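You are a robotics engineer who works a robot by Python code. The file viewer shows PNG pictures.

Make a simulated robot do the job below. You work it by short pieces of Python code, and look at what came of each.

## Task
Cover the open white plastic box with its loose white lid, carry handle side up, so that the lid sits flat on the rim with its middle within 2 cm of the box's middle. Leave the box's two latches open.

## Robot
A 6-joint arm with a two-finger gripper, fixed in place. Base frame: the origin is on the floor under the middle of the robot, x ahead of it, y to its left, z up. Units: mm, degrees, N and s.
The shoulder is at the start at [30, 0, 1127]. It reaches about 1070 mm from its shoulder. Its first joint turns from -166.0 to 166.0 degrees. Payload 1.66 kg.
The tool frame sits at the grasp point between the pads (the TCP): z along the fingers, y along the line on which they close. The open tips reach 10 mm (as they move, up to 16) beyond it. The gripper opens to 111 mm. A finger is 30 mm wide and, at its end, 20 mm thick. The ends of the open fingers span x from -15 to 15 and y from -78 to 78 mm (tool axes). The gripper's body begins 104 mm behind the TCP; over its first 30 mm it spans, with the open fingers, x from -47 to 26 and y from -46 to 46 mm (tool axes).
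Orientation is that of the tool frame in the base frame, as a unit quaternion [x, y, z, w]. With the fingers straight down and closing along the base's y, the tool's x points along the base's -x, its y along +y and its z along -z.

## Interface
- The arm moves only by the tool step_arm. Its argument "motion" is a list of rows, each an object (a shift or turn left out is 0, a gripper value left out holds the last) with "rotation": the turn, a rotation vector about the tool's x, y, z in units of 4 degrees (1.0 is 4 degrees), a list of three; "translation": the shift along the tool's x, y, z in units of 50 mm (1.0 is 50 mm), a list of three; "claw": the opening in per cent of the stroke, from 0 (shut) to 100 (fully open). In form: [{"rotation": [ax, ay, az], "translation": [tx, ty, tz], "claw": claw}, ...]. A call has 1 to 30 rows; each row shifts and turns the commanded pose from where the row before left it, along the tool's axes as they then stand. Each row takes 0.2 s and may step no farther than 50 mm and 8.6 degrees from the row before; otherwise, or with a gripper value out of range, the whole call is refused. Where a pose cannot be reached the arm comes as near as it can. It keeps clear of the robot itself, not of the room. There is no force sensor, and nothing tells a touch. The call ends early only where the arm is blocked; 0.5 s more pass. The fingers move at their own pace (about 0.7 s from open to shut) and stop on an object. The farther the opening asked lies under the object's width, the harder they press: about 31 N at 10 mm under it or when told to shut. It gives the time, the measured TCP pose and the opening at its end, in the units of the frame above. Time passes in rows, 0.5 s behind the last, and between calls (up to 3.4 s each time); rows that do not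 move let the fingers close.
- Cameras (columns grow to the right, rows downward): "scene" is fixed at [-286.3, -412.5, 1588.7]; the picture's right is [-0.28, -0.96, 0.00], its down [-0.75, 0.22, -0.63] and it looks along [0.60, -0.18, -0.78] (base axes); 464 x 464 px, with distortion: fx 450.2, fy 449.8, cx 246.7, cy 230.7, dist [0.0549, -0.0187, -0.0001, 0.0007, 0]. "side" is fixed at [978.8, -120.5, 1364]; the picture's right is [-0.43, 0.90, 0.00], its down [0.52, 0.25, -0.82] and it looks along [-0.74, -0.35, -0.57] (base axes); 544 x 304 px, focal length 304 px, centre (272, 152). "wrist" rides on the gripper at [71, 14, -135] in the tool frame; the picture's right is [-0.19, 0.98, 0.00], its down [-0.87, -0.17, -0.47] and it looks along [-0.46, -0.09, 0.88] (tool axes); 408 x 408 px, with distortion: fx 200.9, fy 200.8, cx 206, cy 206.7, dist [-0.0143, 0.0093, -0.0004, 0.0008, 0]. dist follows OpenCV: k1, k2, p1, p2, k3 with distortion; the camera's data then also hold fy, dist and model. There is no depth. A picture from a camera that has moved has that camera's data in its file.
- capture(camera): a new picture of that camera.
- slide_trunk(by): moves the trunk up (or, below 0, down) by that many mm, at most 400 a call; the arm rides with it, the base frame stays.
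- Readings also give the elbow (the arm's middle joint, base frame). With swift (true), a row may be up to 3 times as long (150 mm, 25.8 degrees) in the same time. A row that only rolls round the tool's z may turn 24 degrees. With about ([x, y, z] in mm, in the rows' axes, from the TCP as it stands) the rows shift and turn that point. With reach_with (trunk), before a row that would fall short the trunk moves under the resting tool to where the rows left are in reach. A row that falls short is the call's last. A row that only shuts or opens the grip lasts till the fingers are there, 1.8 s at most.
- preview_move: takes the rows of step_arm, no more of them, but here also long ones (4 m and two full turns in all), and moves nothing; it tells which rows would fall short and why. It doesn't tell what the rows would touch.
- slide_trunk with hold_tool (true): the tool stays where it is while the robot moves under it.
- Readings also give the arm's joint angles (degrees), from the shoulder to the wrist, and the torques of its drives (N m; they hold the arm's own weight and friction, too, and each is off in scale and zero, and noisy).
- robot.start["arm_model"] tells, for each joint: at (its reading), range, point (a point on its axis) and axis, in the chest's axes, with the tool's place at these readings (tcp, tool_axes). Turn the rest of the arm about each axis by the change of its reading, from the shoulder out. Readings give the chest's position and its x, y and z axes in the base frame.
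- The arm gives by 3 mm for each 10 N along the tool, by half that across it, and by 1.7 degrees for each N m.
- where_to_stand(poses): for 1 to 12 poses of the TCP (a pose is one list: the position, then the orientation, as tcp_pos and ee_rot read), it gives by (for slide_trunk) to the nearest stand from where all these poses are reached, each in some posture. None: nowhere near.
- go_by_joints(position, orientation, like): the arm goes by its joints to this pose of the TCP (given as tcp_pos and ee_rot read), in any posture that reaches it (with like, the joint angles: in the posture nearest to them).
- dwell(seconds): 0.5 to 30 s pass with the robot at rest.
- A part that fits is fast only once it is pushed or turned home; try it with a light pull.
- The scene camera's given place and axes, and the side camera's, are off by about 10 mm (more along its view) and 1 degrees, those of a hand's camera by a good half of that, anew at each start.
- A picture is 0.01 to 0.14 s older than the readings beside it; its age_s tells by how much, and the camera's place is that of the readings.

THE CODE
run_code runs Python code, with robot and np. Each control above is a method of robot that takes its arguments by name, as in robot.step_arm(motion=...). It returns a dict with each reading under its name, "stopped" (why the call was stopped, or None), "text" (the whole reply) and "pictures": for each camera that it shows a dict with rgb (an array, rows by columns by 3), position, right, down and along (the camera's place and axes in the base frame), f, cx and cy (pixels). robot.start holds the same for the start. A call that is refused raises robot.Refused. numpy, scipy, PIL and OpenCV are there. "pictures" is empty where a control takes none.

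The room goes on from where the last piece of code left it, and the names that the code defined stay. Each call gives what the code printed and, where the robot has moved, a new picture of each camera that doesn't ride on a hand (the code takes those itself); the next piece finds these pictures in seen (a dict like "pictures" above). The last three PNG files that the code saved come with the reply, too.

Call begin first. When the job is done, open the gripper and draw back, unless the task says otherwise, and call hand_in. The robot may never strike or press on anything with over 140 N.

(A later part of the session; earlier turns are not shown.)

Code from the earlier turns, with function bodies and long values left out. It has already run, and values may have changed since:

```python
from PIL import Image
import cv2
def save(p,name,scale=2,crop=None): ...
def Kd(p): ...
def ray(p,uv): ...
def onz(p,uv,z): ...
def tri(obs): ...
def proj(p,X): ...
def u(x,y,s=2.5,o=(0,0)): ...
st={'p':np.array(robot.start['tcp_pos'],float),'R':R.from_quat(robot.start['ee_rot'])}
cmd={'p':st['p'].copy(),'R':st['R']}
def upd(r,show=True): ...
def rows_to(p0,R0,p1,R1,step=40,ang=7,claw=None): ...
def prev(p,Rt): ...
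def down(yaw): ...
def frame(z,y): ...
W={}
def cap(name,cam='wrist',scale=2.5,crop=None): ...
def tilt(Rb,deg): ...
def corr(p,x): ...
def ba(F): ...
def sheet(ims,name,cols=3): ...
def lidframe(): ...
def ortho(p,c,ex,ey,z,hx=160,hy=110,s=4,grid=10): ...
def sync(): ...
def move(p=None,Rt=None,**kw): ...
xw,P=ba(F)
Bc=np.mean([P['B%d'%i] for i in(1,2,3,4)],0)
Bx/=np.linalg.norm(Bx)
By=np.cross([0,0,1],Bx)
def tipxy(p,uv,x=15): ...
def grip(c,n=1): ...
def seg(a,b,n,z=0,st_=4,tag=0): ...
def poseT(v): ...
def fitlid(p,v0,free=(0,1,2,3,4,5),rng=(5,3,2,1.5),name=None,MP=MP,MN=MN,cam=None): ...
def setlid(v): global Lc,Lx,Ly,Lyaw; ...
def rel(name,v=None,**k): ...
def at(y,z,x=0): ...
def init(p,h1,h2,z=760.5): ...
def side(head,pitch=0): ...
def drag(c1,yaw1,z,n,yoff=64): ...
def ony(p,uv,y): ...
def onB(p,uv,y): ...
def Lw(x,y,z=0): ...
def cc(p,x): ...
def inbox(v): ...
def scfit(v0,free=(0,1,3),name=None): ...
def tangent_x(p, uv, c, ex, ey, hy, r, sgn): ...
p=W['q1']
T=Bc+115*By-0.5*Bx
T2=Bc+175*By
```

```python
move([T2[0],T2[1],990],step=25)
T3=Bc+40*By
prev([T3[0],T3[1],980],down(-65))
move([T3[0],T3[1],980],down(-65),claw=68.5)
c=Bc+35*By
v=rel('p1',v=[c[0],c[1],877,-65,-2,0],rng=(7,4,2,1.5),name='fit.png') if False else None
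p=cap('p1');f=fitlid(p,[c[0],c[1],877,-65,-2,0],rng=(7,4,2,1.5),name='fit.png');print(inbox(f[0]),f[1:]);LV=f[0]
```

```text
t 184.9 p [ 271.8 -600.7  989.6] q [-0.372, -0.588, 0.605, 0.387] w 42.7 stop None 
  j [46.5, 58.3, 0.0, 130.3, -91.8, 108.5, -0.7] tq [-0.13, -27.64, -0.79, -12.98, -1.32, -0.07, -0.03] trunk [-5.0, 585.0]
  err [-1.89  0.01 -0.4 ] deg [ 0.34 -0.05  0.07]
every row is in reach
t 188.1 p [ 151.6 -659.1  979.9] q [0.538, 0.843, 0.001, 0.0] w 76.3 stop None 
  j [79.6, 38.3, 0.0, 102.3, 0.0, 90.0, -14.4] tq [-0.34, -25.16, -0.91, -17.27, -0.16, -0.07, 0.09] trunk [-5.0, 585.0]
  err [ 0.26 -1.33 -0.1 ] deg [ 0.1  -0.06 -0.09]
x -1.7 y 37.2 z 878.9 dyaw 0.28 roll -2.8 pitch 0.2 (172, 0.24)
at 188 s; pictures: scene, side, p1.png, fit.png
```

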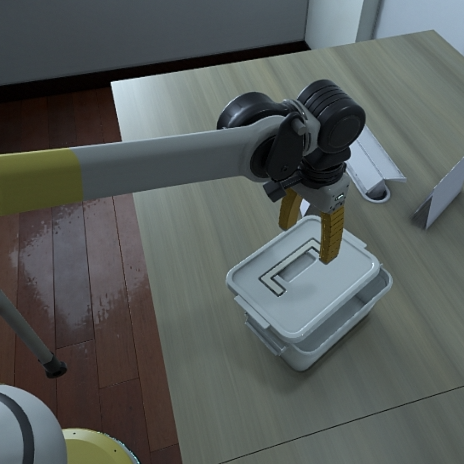

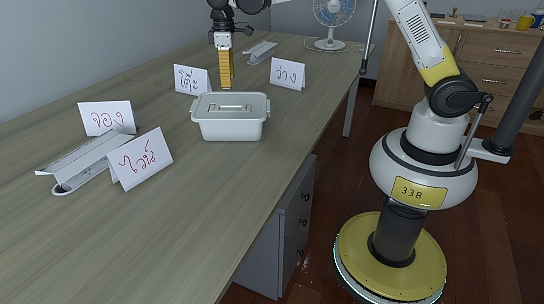

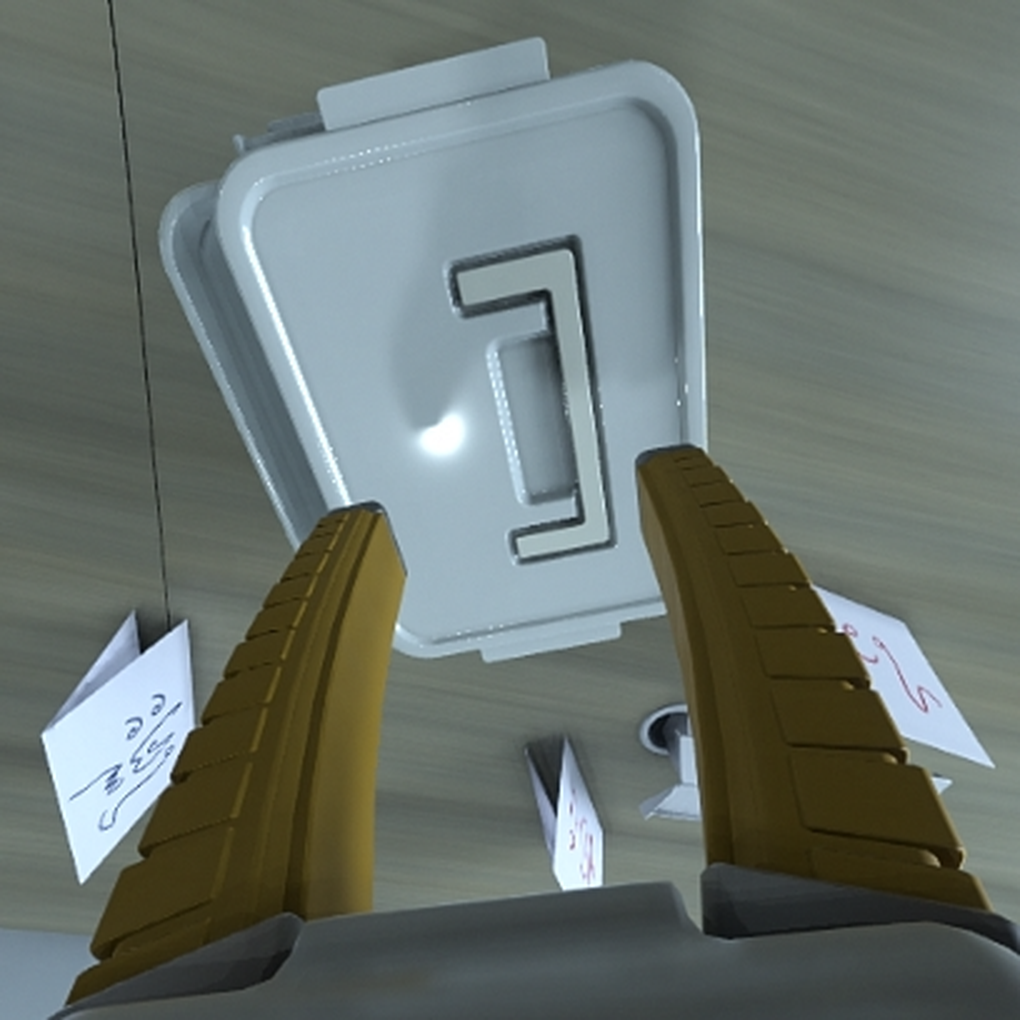

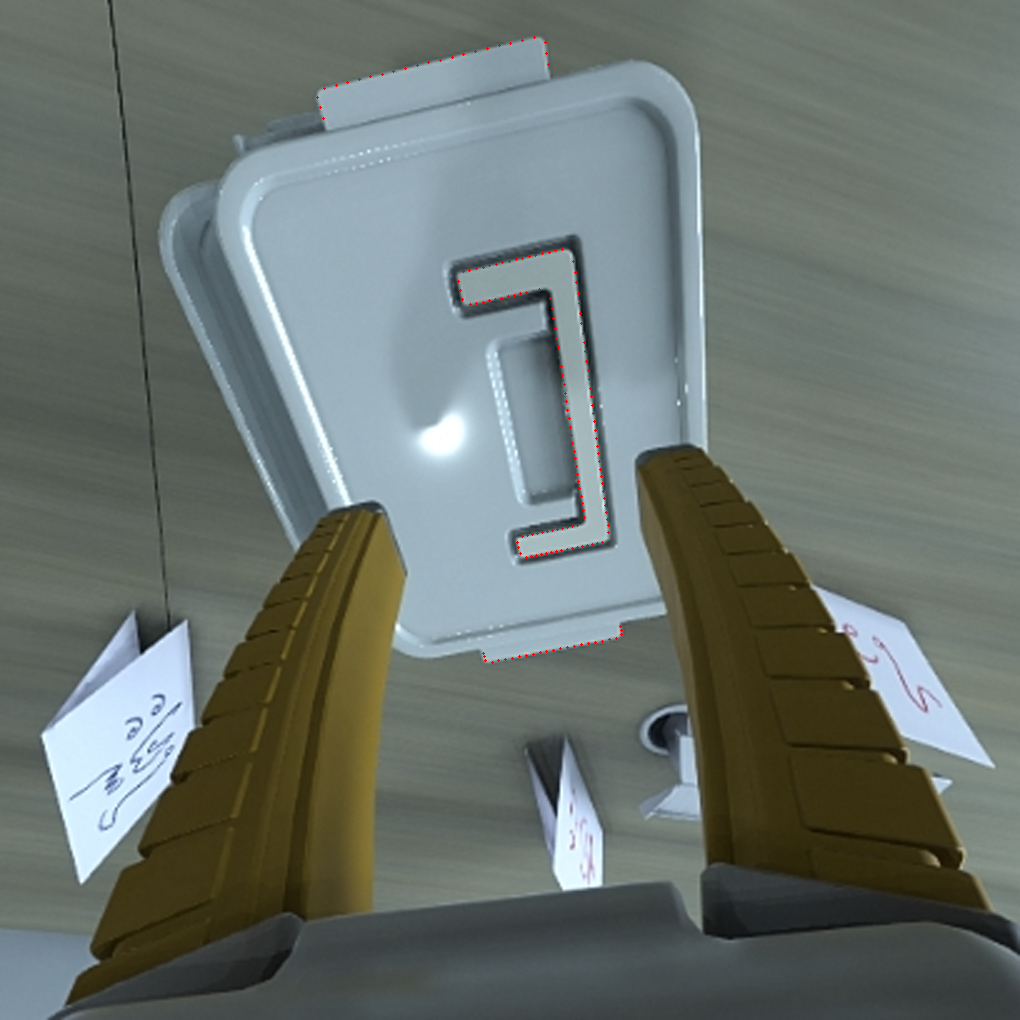

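```python
def atB(y,z,x=0): q=Bc+y*By+x*Bx;return [q[0],q[1],z]
move(atB(160,960),down(-155),show=False)
move(atB(160,870),step=15)
def chk(name,v):
    p=cap(name);f=fitlid(p,v,rng=(6,4,2,1.5));print(name,inbox(f[0]),f[1:],'tcp',(st['p']-Bc)@Bx,(st['p']-Bc)@By);return f[0]
LV=chk('p1',LV)
move(atB(130,870),step=3)
c=Bc+19*By;LV=chk('p2',[c[0],c[1],879,-65,-2.5,0])
cap('s1','scene',4,(160,170,420,400));
```

```text
t 192.9 p [ 261.  -606.8  868.1] q [0.977, 0.215, 0.0, -0.003] w 76.3 stop None 
  j [69.2, 41.8, 0.0, 119.4, 0.1, 90.3, 86.0] tq [0.66, -25.48, -0.71, -15.62, -0.04, -0.1, -0.01] trunk [-5.0, 585.0]
  err [ 0.9   0.25 -1.9 ] deg [ 0.34  0.07 -0.18]
p1 x -1.9 y 39.1 z 878.4 dyaw 0.42 roll -2.5 pitch 0.2 (89, 0.21) tcp 0.15516571429200263 160.92586112717976
t 195.2 p [ 233.7 -619.2  869. ] q [0.977, 0.215, 0.0, -0.003] w 76.3 stop None 
  j [71.8, 42.1, 0.0, 119.0, 0.1, 90.3, 83.4] tq [-0.07, -25.72, -0.64, -15.3, -0.17, -0.08, 0.04] trunk [-5.0, 585.0]
  err [ 0.79  0.53 -1.  ] deg [ 0.34  0.07 -0.18]
p2 x -0.7 y 21.0 z 878.5 dyaw 0.54 roll -2.2 pitch 0.0 (84, 0.22) tcp -0.1445399019437751 130.94319652672104
at 195 s; pictures: scene, side, p1.png, p2.png, s1.png
```

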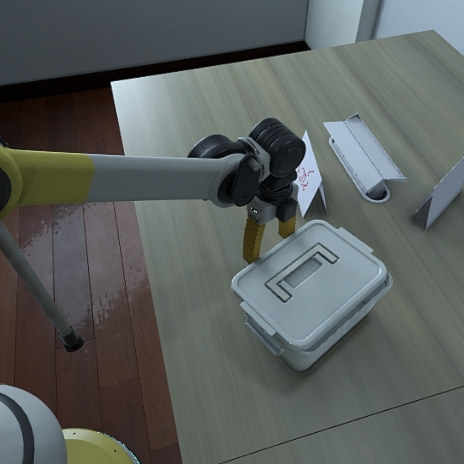

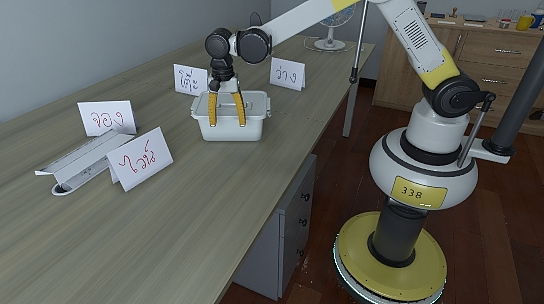

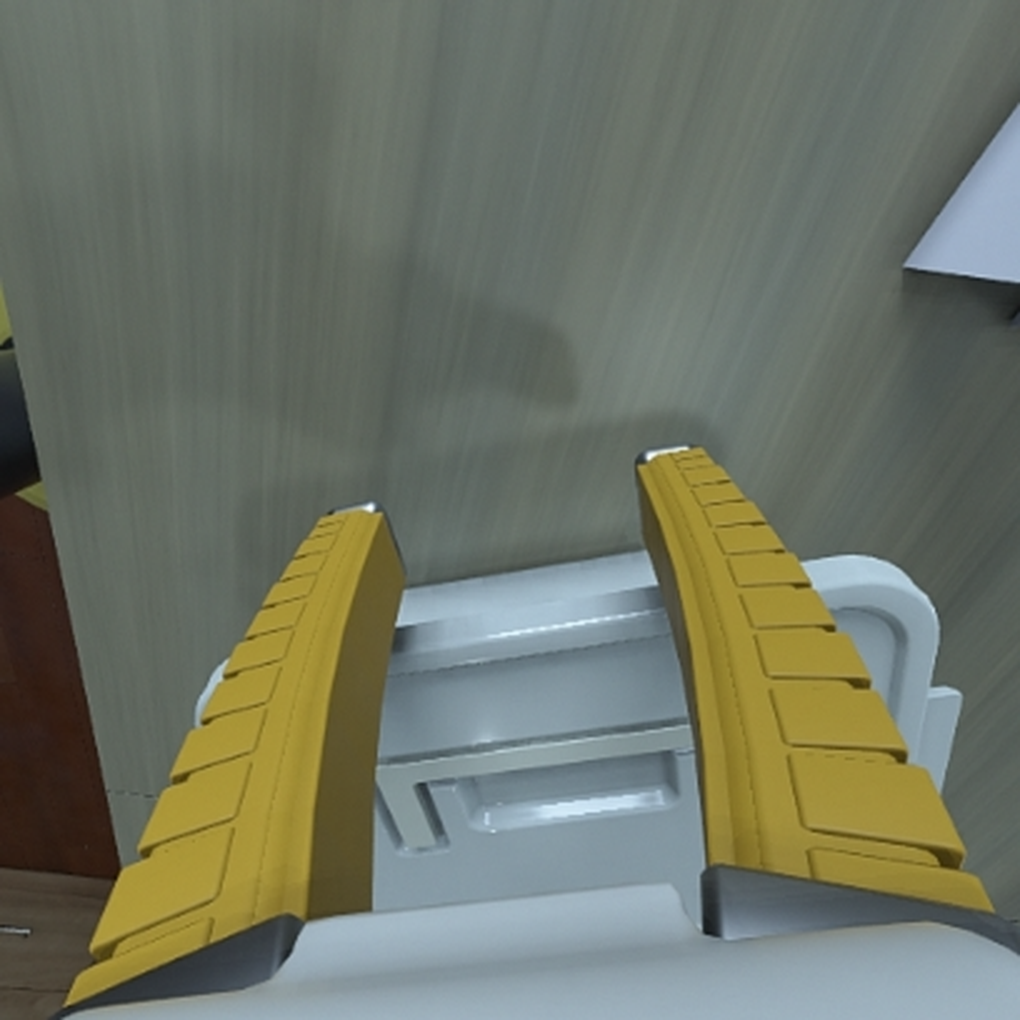

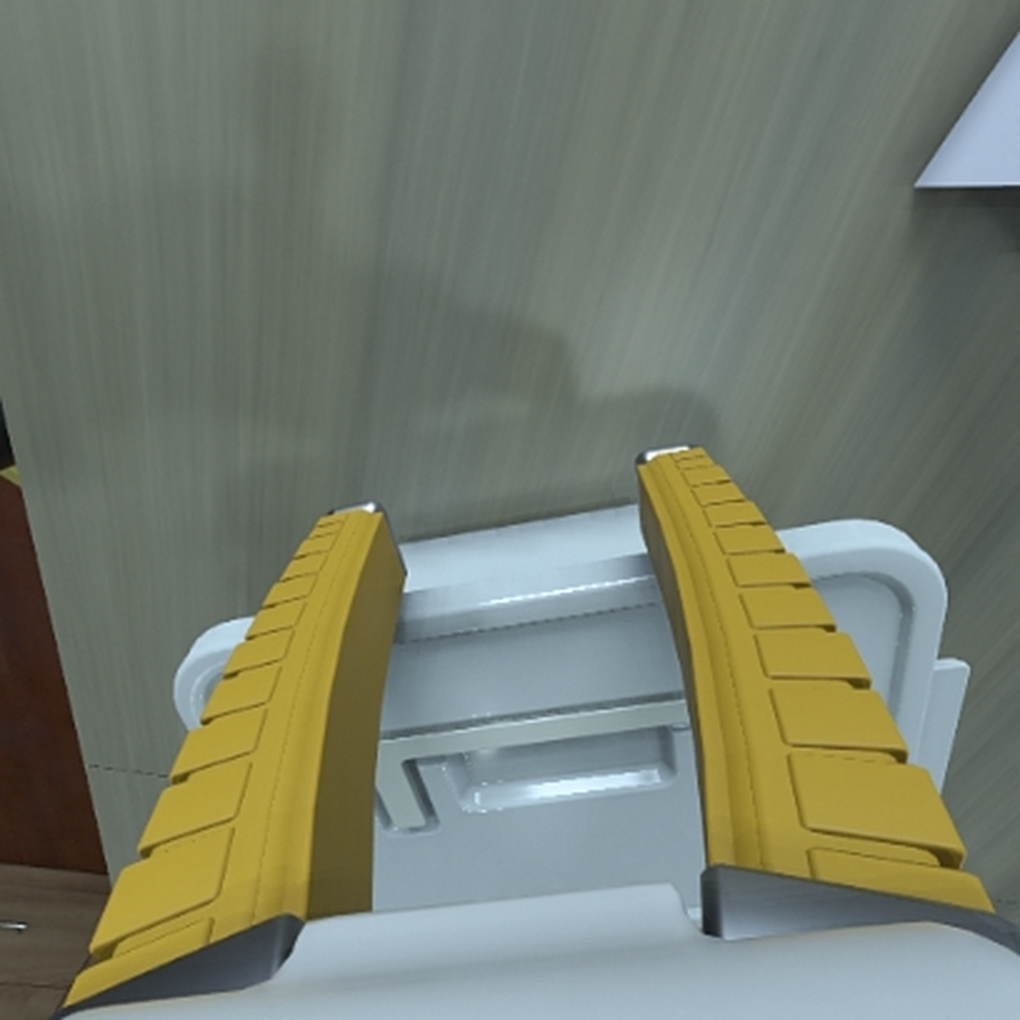

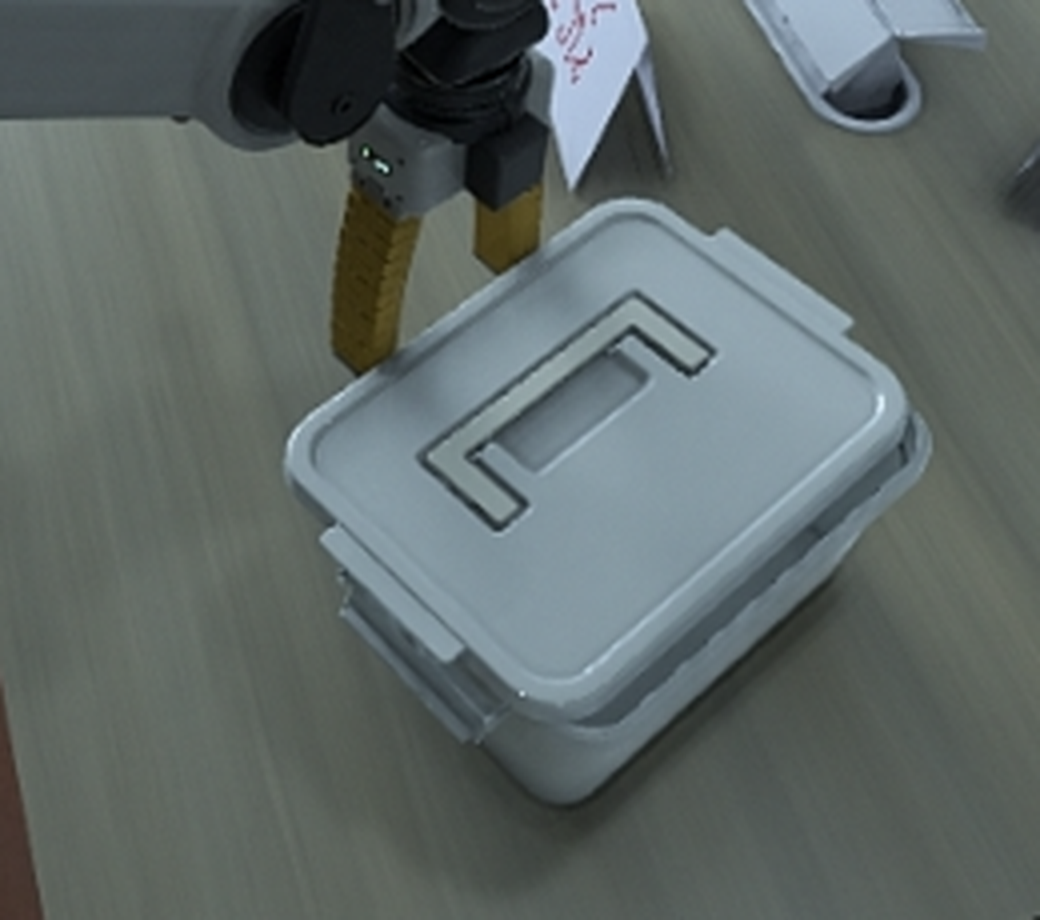

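```python
ims=[]
for y in(119,114,111,109):
    move(atB(y,870),step=2,show=False)
    c=Bc+(y-110)*By;LV=chk('p2',[c[0],c[1],LV[2],-65,LV[4],0]);print('   ',st['tq'])
    p=robot.capture(camera='scene')['pictures']['scene'];ims.append(cv2.resize(p['rgb'][205:385,220:405],None,fx=3.5,fy=3.5,interpolation=cv2.INTER_CUBIC))
    if LV[2]<872 and abs(LV[4])<1: break
sheet(ims,'tr.png',2)
```

```text
p2 x -2.0 y 9.8 z 879.7 dyaw 0.52 roll -1.8 pitch 0.0 (84, 0.24) tcp -0.1112394093334591 119.89381233224256
    [0.21, -26.34, -0.67, -15.65, -0.15, -0.05, 0.04]
p2 x -1.0 y 0.2 z 874.1 dyaw 0.19 roll -0.3 pitch 0.9 (76, 0.24) tcp -1.432678097016456 114.22073558371406
    [-0.39, -26.35, -0.5, -15.6, -0.04, -0.11, 0.0]
p2 x 0.1 y 2.1 z 874.0 dyaw 0.37 roll -0.1 pitch 0.7 (87, 0.26) tcp -0.5376570688941359 110.93456191830644
    [0.46, -25.67, -0.39, -15.95, -0.14, 0.01, 0.0]
p2 x -0.1 y 0.0 z 875.2 dyaw 0.35 roll -0.1 pitch 0.8 (87, 0.26) tcp 0.3146372258437264 109.21305257033376
    [0.66, -25.35, -0.63, -16.03, -0.21, -0.01, 0.06]
at 199 s; pictures: scene, side, p2.png, tr.png
```

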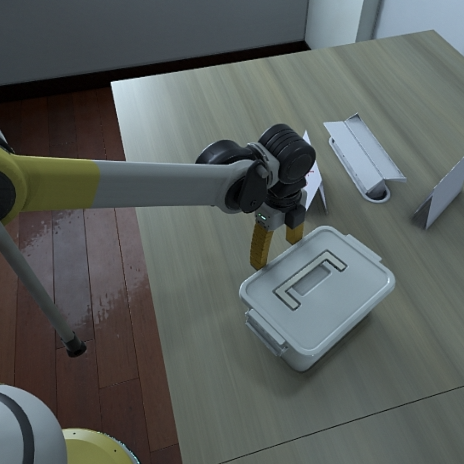

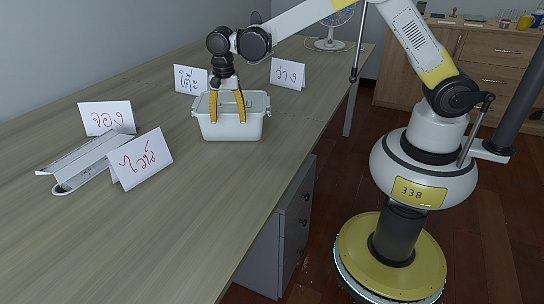

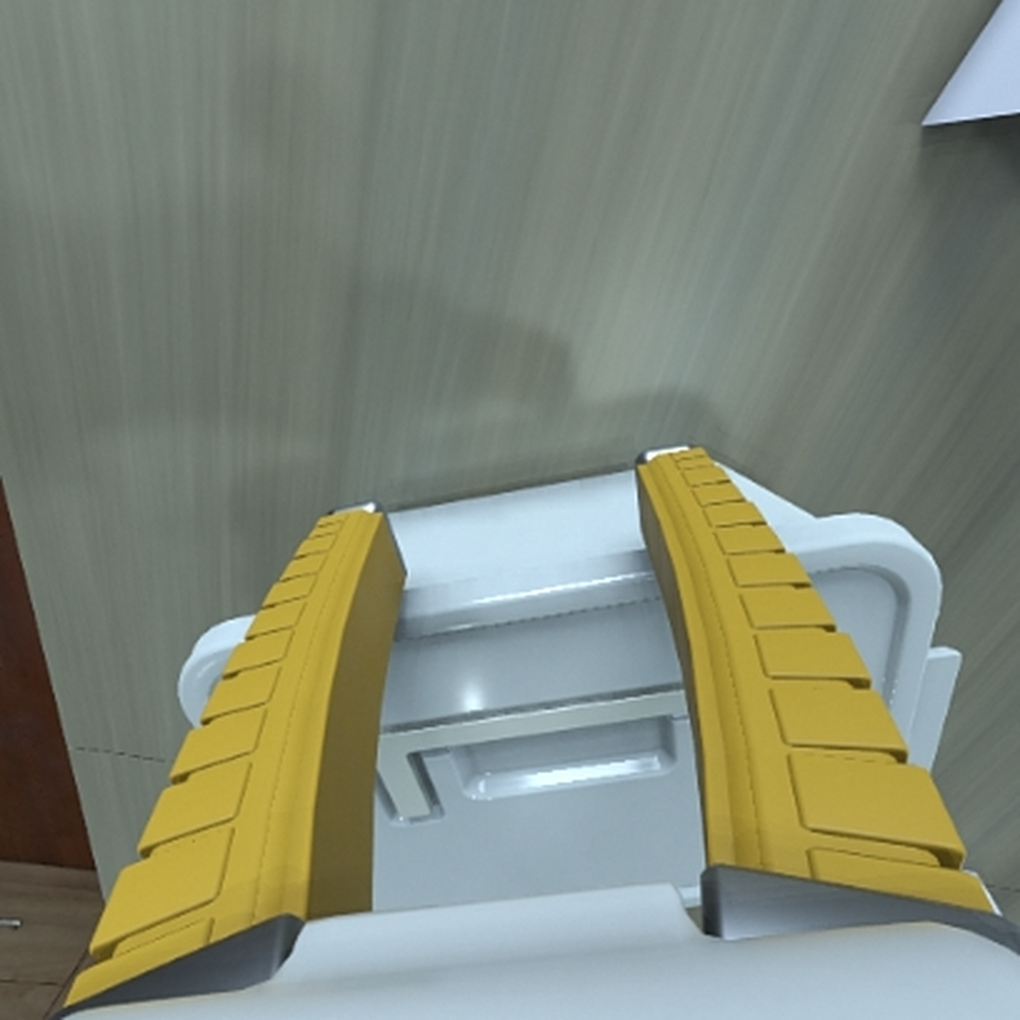

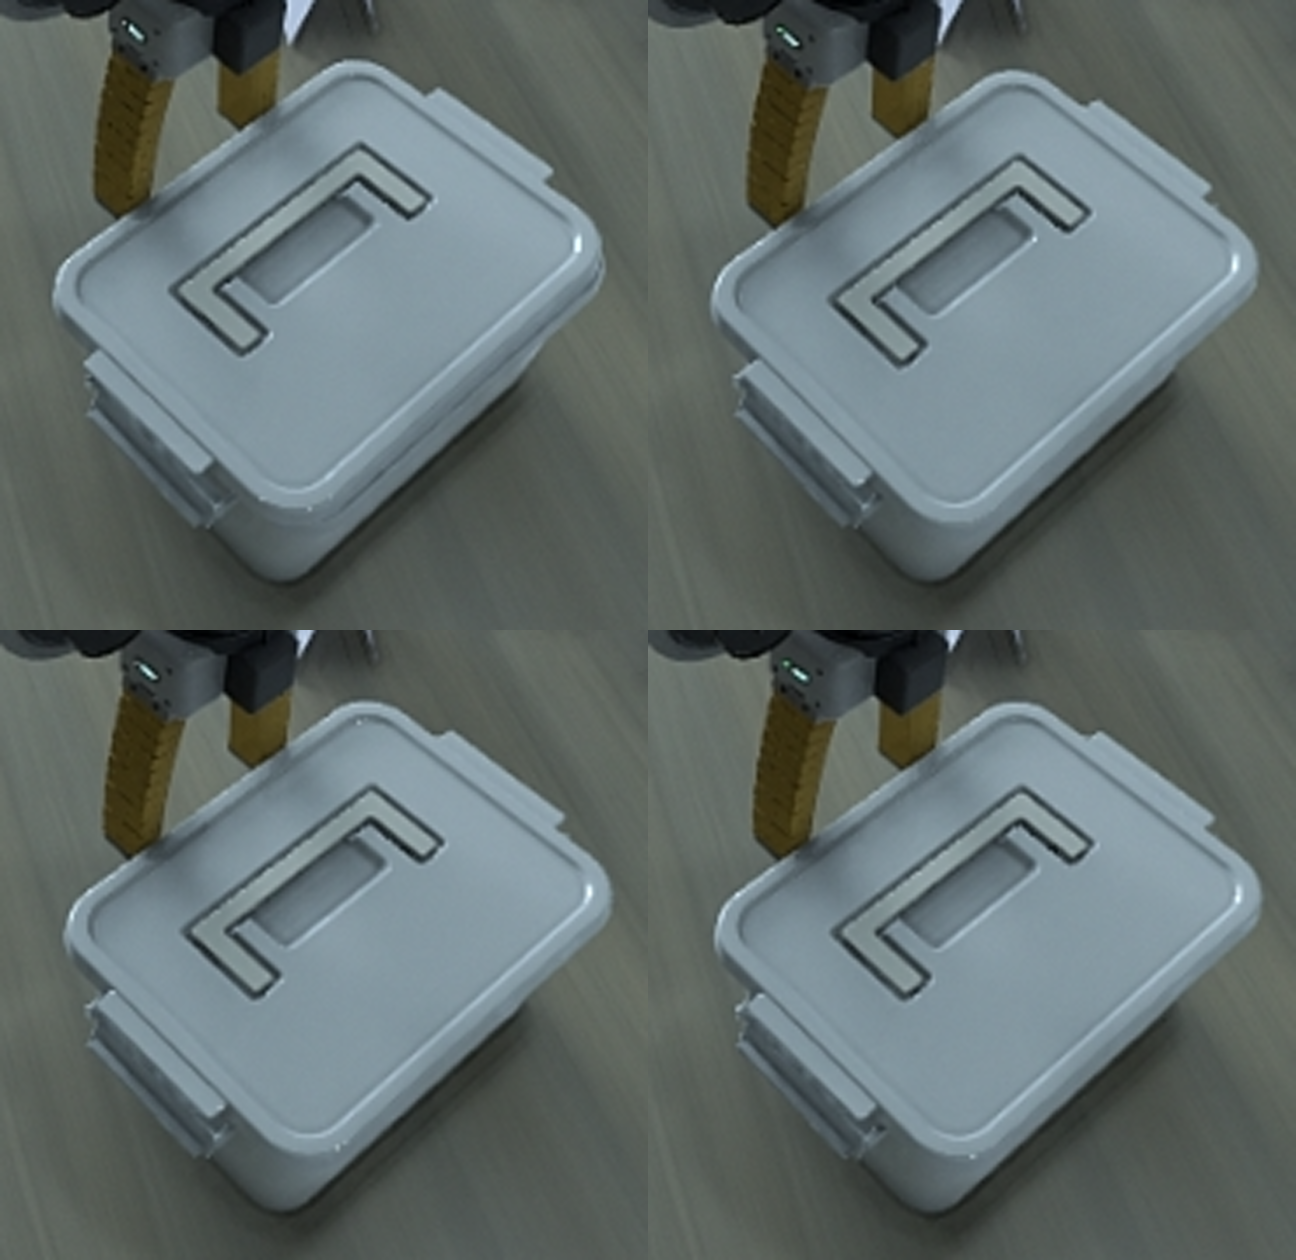

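```python
move(atB(140,870),step=6,show=False)
move(atB(140,960),step=25,show=False)
move(atB(0,975),down(-65),show=False)
p=cap('p1');f=fitlid(p,LV,rng=(6,4,2,1.5));print(inbox(f[0]),f[1:]);LV=f[0]
move(atB(170,990),down(-65),show=False)
move(atB(170,990),side(-155),show=False)
move(atB(160,872),step=20)
cap('q1');save(W['q1'],'z1.png',5,(140,0,290,300))
```

```text
x 0.4 y -0.2 z 874.5 dyaw 0.30 roll -0.3 pitch 0.9 (171, 0.26)
t 211.3 p [ 259.1 -606.9  872.3] q [0.38, 0.598, -0.593, -0.383] w 76.3 stop None 
  j [47.7, 70.5, 0.0, 139.1, -89.8, 107.6, -0.3] tq [-0.13, -29.38, -0.85, -12.17, -1.16, -0.01, 0.06] trunk [-5.0, 585.0]
  err [-1.    0.15  0.3 ] deg [ 0.47 -0.01 -0.29]
at 211 s; pictures: scene, side, p1.png, q1.png, z1.png
```

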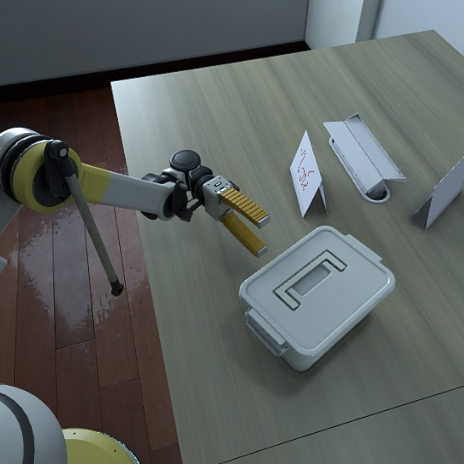

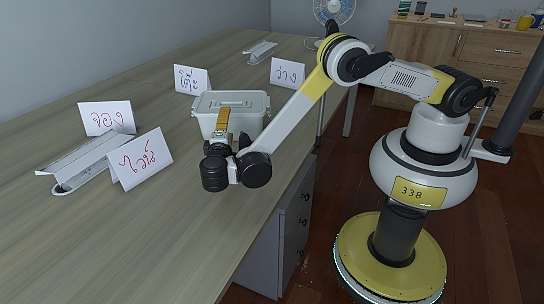

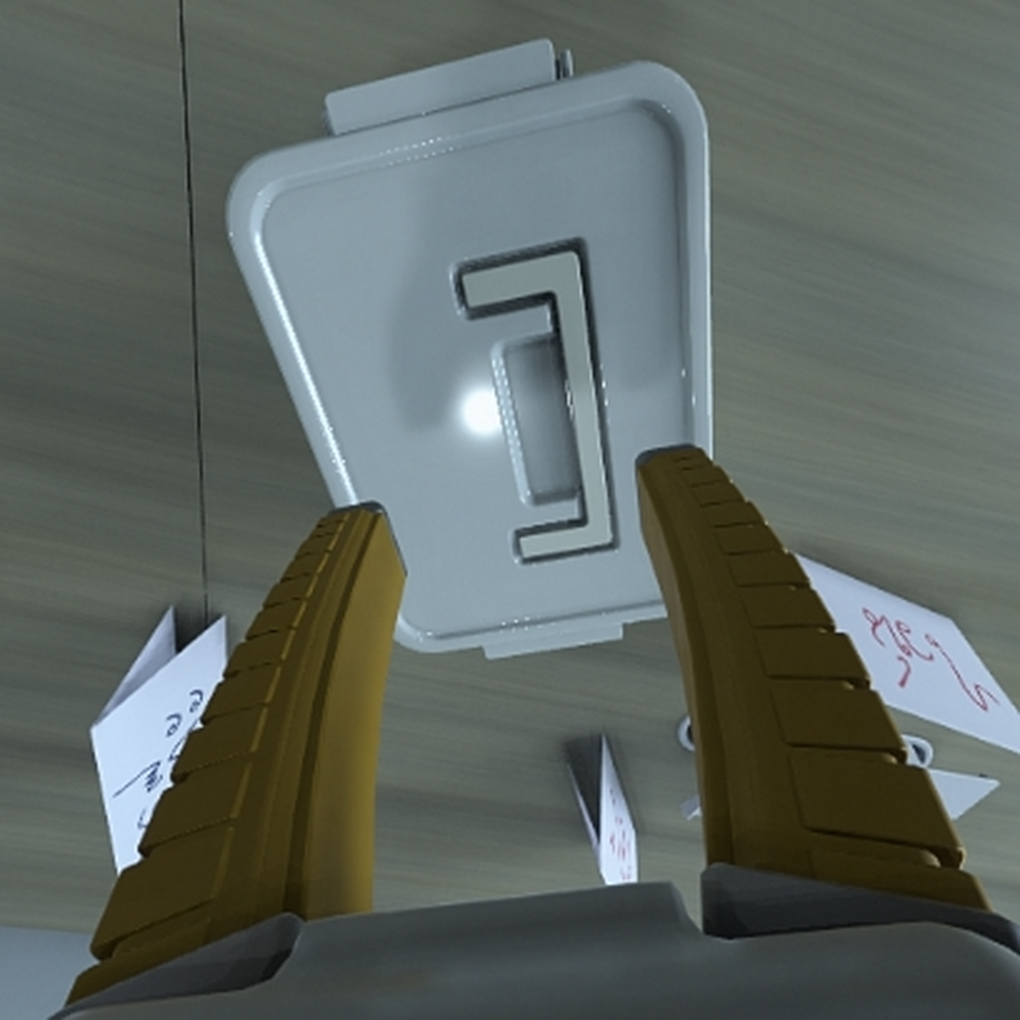

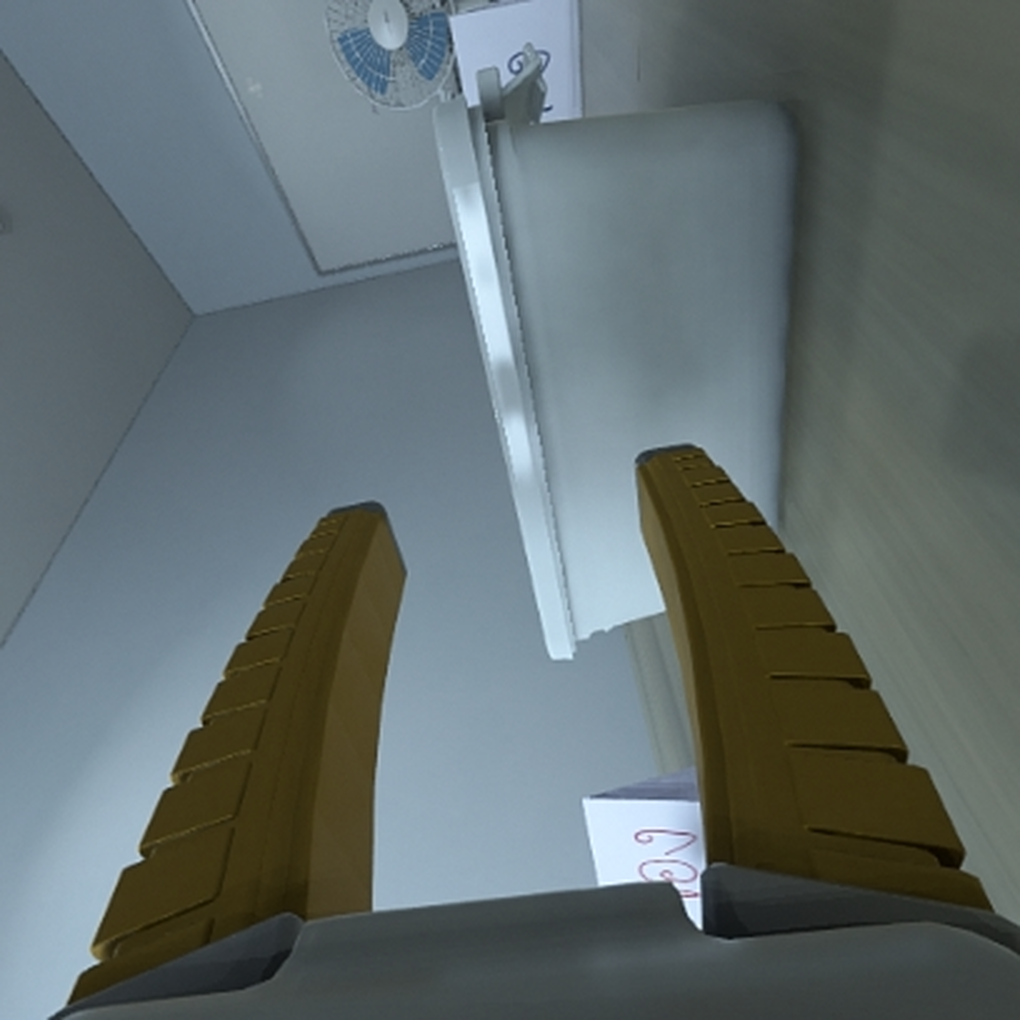

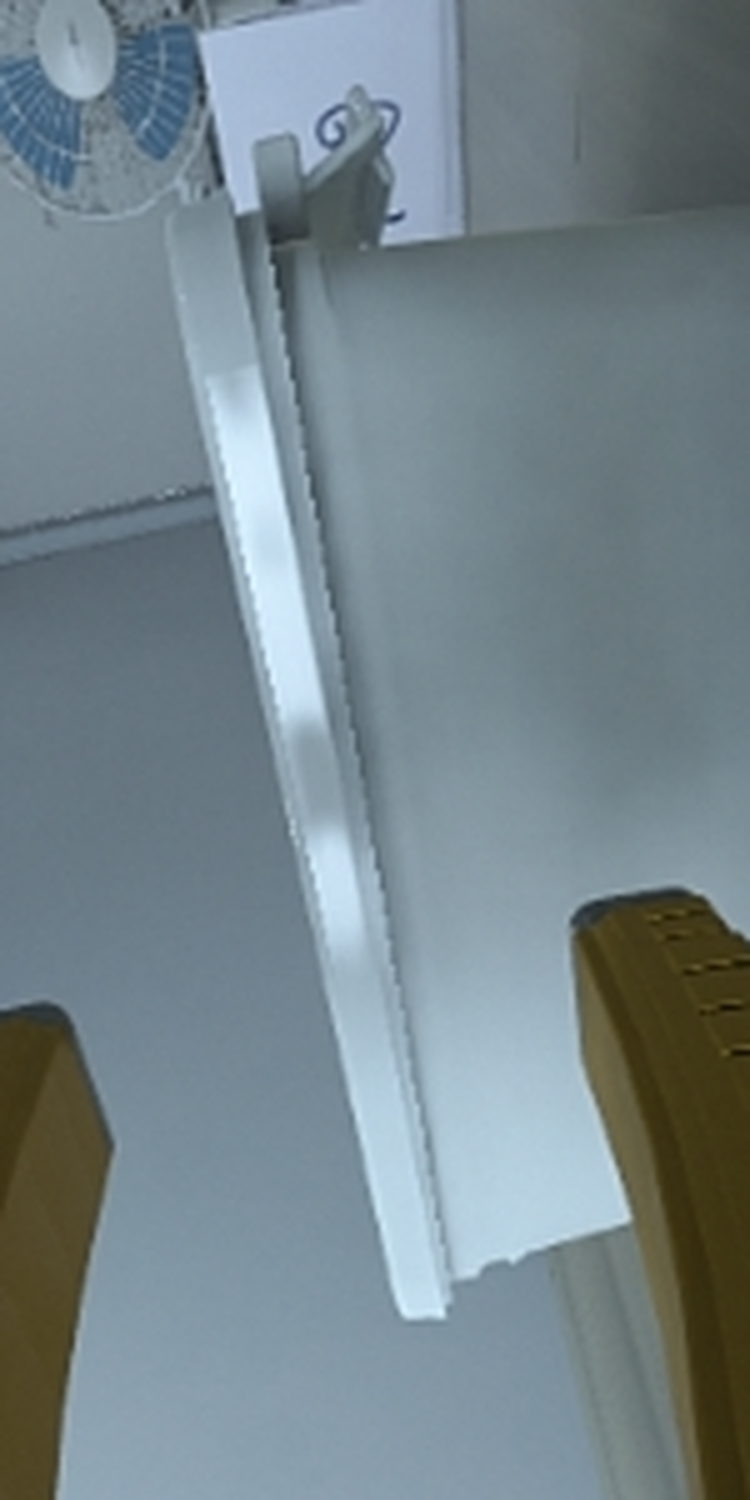

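```python
def sideview(p,y=95,name='o1.png',s=5):
    q=corr(p,xw);xs=np.arange(-150*s,150*s)/s;zs=895-np.arange(0,65*s)/s;X,Z=np.meshgrid(xs,zs)
    Q=np.r_[Bc[:2],0]+y*By+X.reshape(-1,1)*Bx+Z.reshape(-1,1)*np.array([0,0,1.]);uv=proj(q,Q).reshape(X.shape+(2,)).astype('f4')
    im=cv2.remap(p['rgb'],uv[...,0],uv[...,1],cv2.INTER_CUBIC)
    for x in range(-150,150,10):
        for z in range(835,895,5): cv2.circle(im,(int((x+150)*s),int((895-z)*s)),1,(255,0,0) if z!=870 else (0,255,0),-1)
    return im
Image.fromarray(sideview(W['q1'])).save('o1.png')
move(atB(160,866,-45),step=20);cap('q2')
move(atB(135,872,-20),side(-155),step=10);cap('q3')
sheet([sideview(W[n]) for n in('q1','q2','q3')],'o1.png',1)
```

```text
t 212.4 p [ 241.4 -565.3  865.3] q [0.378, 0.598, -0.594, -0.382] w 76.3 stop None 
  j [46.4, 67.0, 0.0, 146.5, -89.8, 108.6, -0.4] tq [0.17, -26.3, -1.05, -11.12, -1.2, 0.01, 0.01] trunk [-5.0, 585.0]
  err [ 0.32  0.97 -0.7 ] deg [ 0.45  0.1  -0.04]
t 213.5 p [ 230.  -598.4  872. ] q [0.379, 0.599, -0.593, -0.382] w 76.3 stop None 
  j [49.3, 67.9, 0.0, 143.5, -89.8, 106.0, -0.3] tq [-0.16, -26.86, -0.83, -10.45, -1.31, -0.14, 0.01] trunk [-5.0, 585.0]
  err [1.01 1.09 0.  ] deg [ 0.54 -0.06 -0.11]
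at 214 s; pictures: scene, side, q2.png, q3.png, o1.png
```

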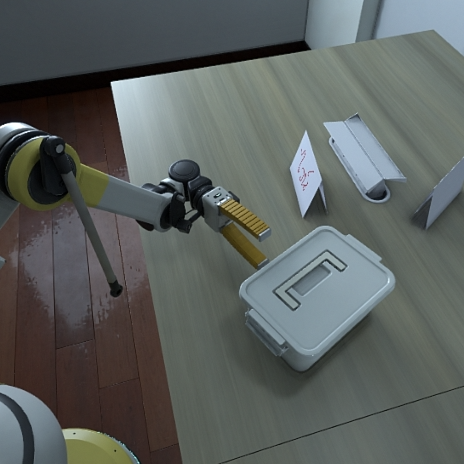

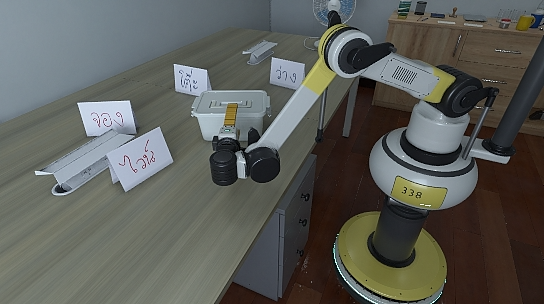

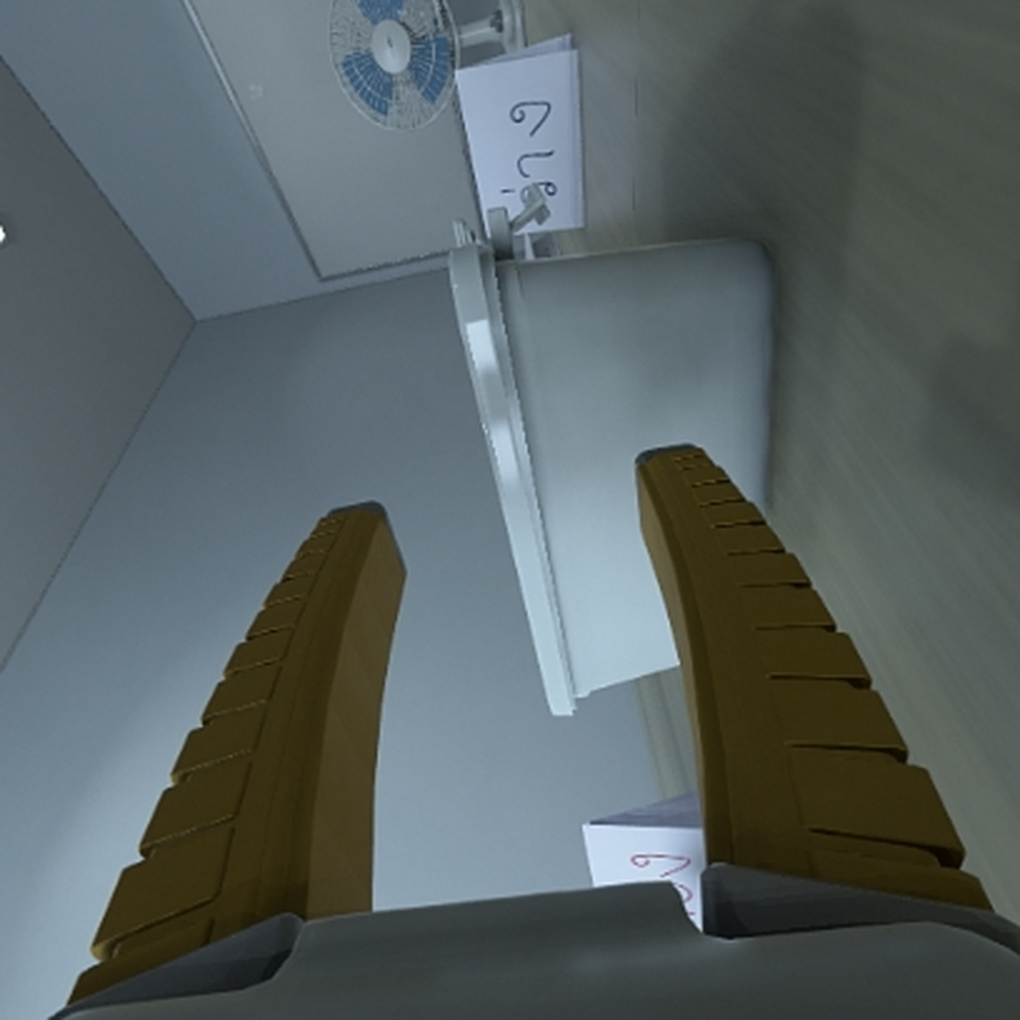

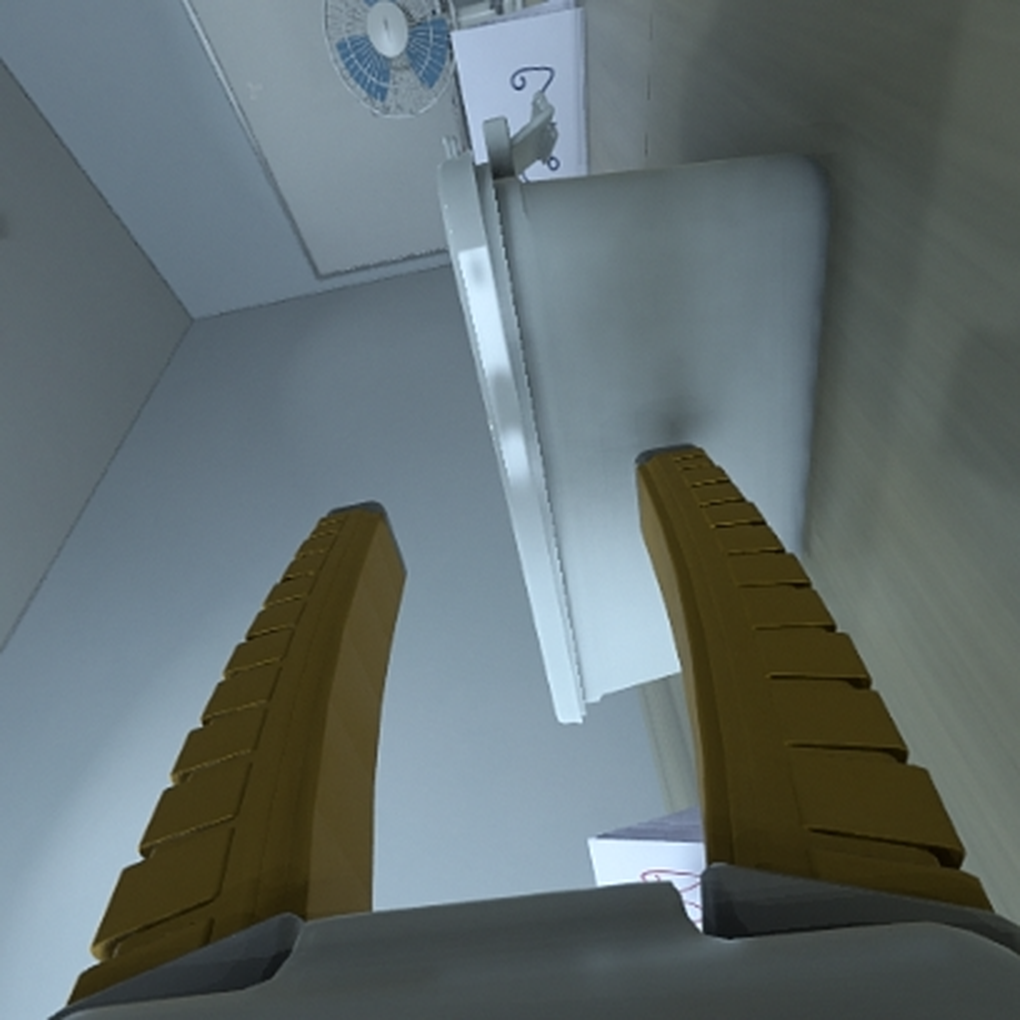

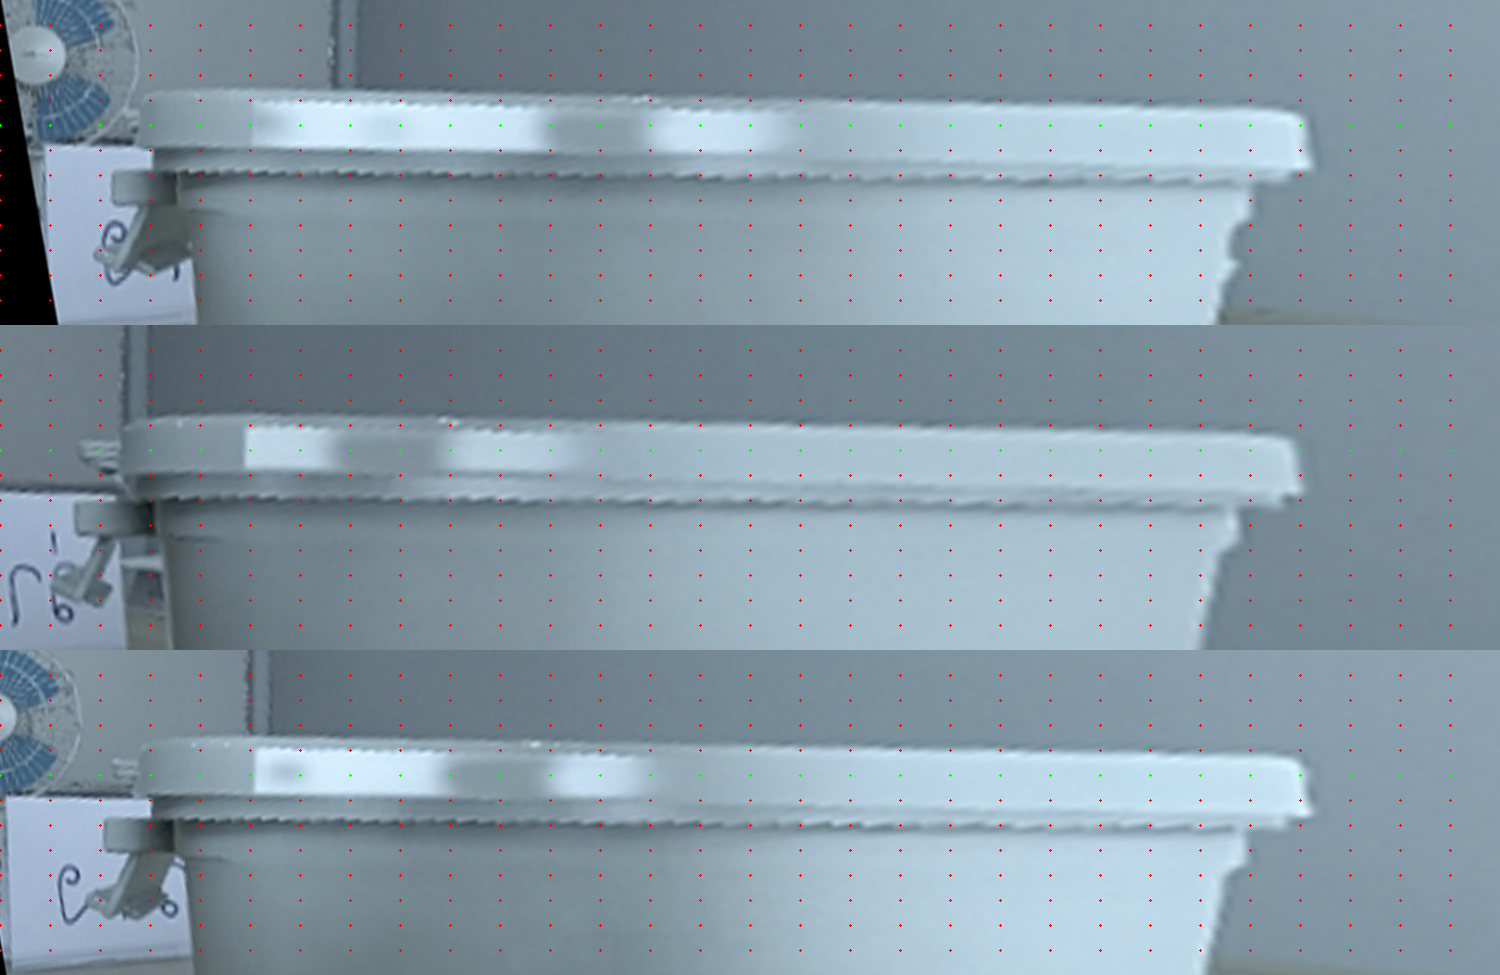

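```python
move(atB(170,872),step=15,show=False)
move(atB(170,990),step=25,show=False)
move(atB(0,960,-90),down(-65),show=False)
move(atB(0,900,-90),step=15)
LV=chk('p1',LV)
for z in(892,889,887,885,883):
    move(atB(0,z,-90),step=3,show=False);print(z,st['p'],st['tq']);LV=chk('p2',LV)
    if st['tq'][3]>-11.5: break
move(atB(0,905,-90),step=6,show=False);LV=chk('p3',LV)
move(atB(0,975),step=20,show=False);LV=chk('p1',LV)
```

```text
t 220.1 p [  77.9 -593.7  899.2] q [0.538, 0.843, 0.001, -0.001] w 76.3 stop None 
  j [85.5, 32.2, 0.0, 120.7, 0.0, 90.2, -20.4] tq [0.26, -22.54, -0.82, -15.7, -0.11, 0.04, 0.02] trunk [-5.0, 585.0]
  err [ 0.85 -0.6  -0.8 ] deg [ 0.16  0.04 -0.09]
p1 x -2.2 y -0.6 z 875.4 dyaw 0.31 roll -0.3 pitch 0.9 (170, 0.26) tcp -89.10124345172876 0.5185251889881053
892 [  78.3 -593.8  890.9] [0.24, -22.03, -0.83, -14.84, -0.13, 0.02, 0.02]
p2 x -1.3 y -0.5 z 875.5 dyaw 0.26 roll -0.4 pitch 1.0 (172, 0.29) tcp -88.84156062970261 0.838782635341048
889 [  77.5 -594.4  889.5] [-0.34, -22.0, -0.77, -14.83, -0.18, -0.21, 0.02]
p2 x -2.0 y 0.1 z 875.3 dyaw 0.37 roll -0.0 pitch 0.5 (171, 0.37) tcp -88.63588504672548 -0.13983759465986345
887 [  77.4 -594.4  889. ] [-0.24, -22.11, -0.89, -12.77, -0.08, 0.04, 0.07]
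p2 x -1.7 y -0.6 z 875.7 dyaw 0.25 roll -0.1 pitch 0.6 (170, 0.4) tcp -88.67814821388735 -0.23046774803856074
885 [  78.1 -593.2  887.1] [-0.38, -21.58, -0.69, -10.16, 0.27, 0.65, 0.14]
p2 x -1.3 y -0.4 z 875.3 dyaw 0.41 roll -0.2 pitch 0.5 (172, 0.42) tcp -89.4698678842985 0.9111013315549172
p3 x -2.2 y 0.4 z 875.2 dyaw 0.18 roll -0.3 pitch 0.9 (172, 0.25) tcp -89.12565872794858 1.4126190846652757
p1 x -1.5 y -1.0 z 874.1 dyaw 0.32 roll -0.3 pitch 0.8 (172, 0.27) tcp 1.4144829799164176 0.12702991244580372
at 225 s; pictures: scene, side, p2.png, p3.png, p1.png
```

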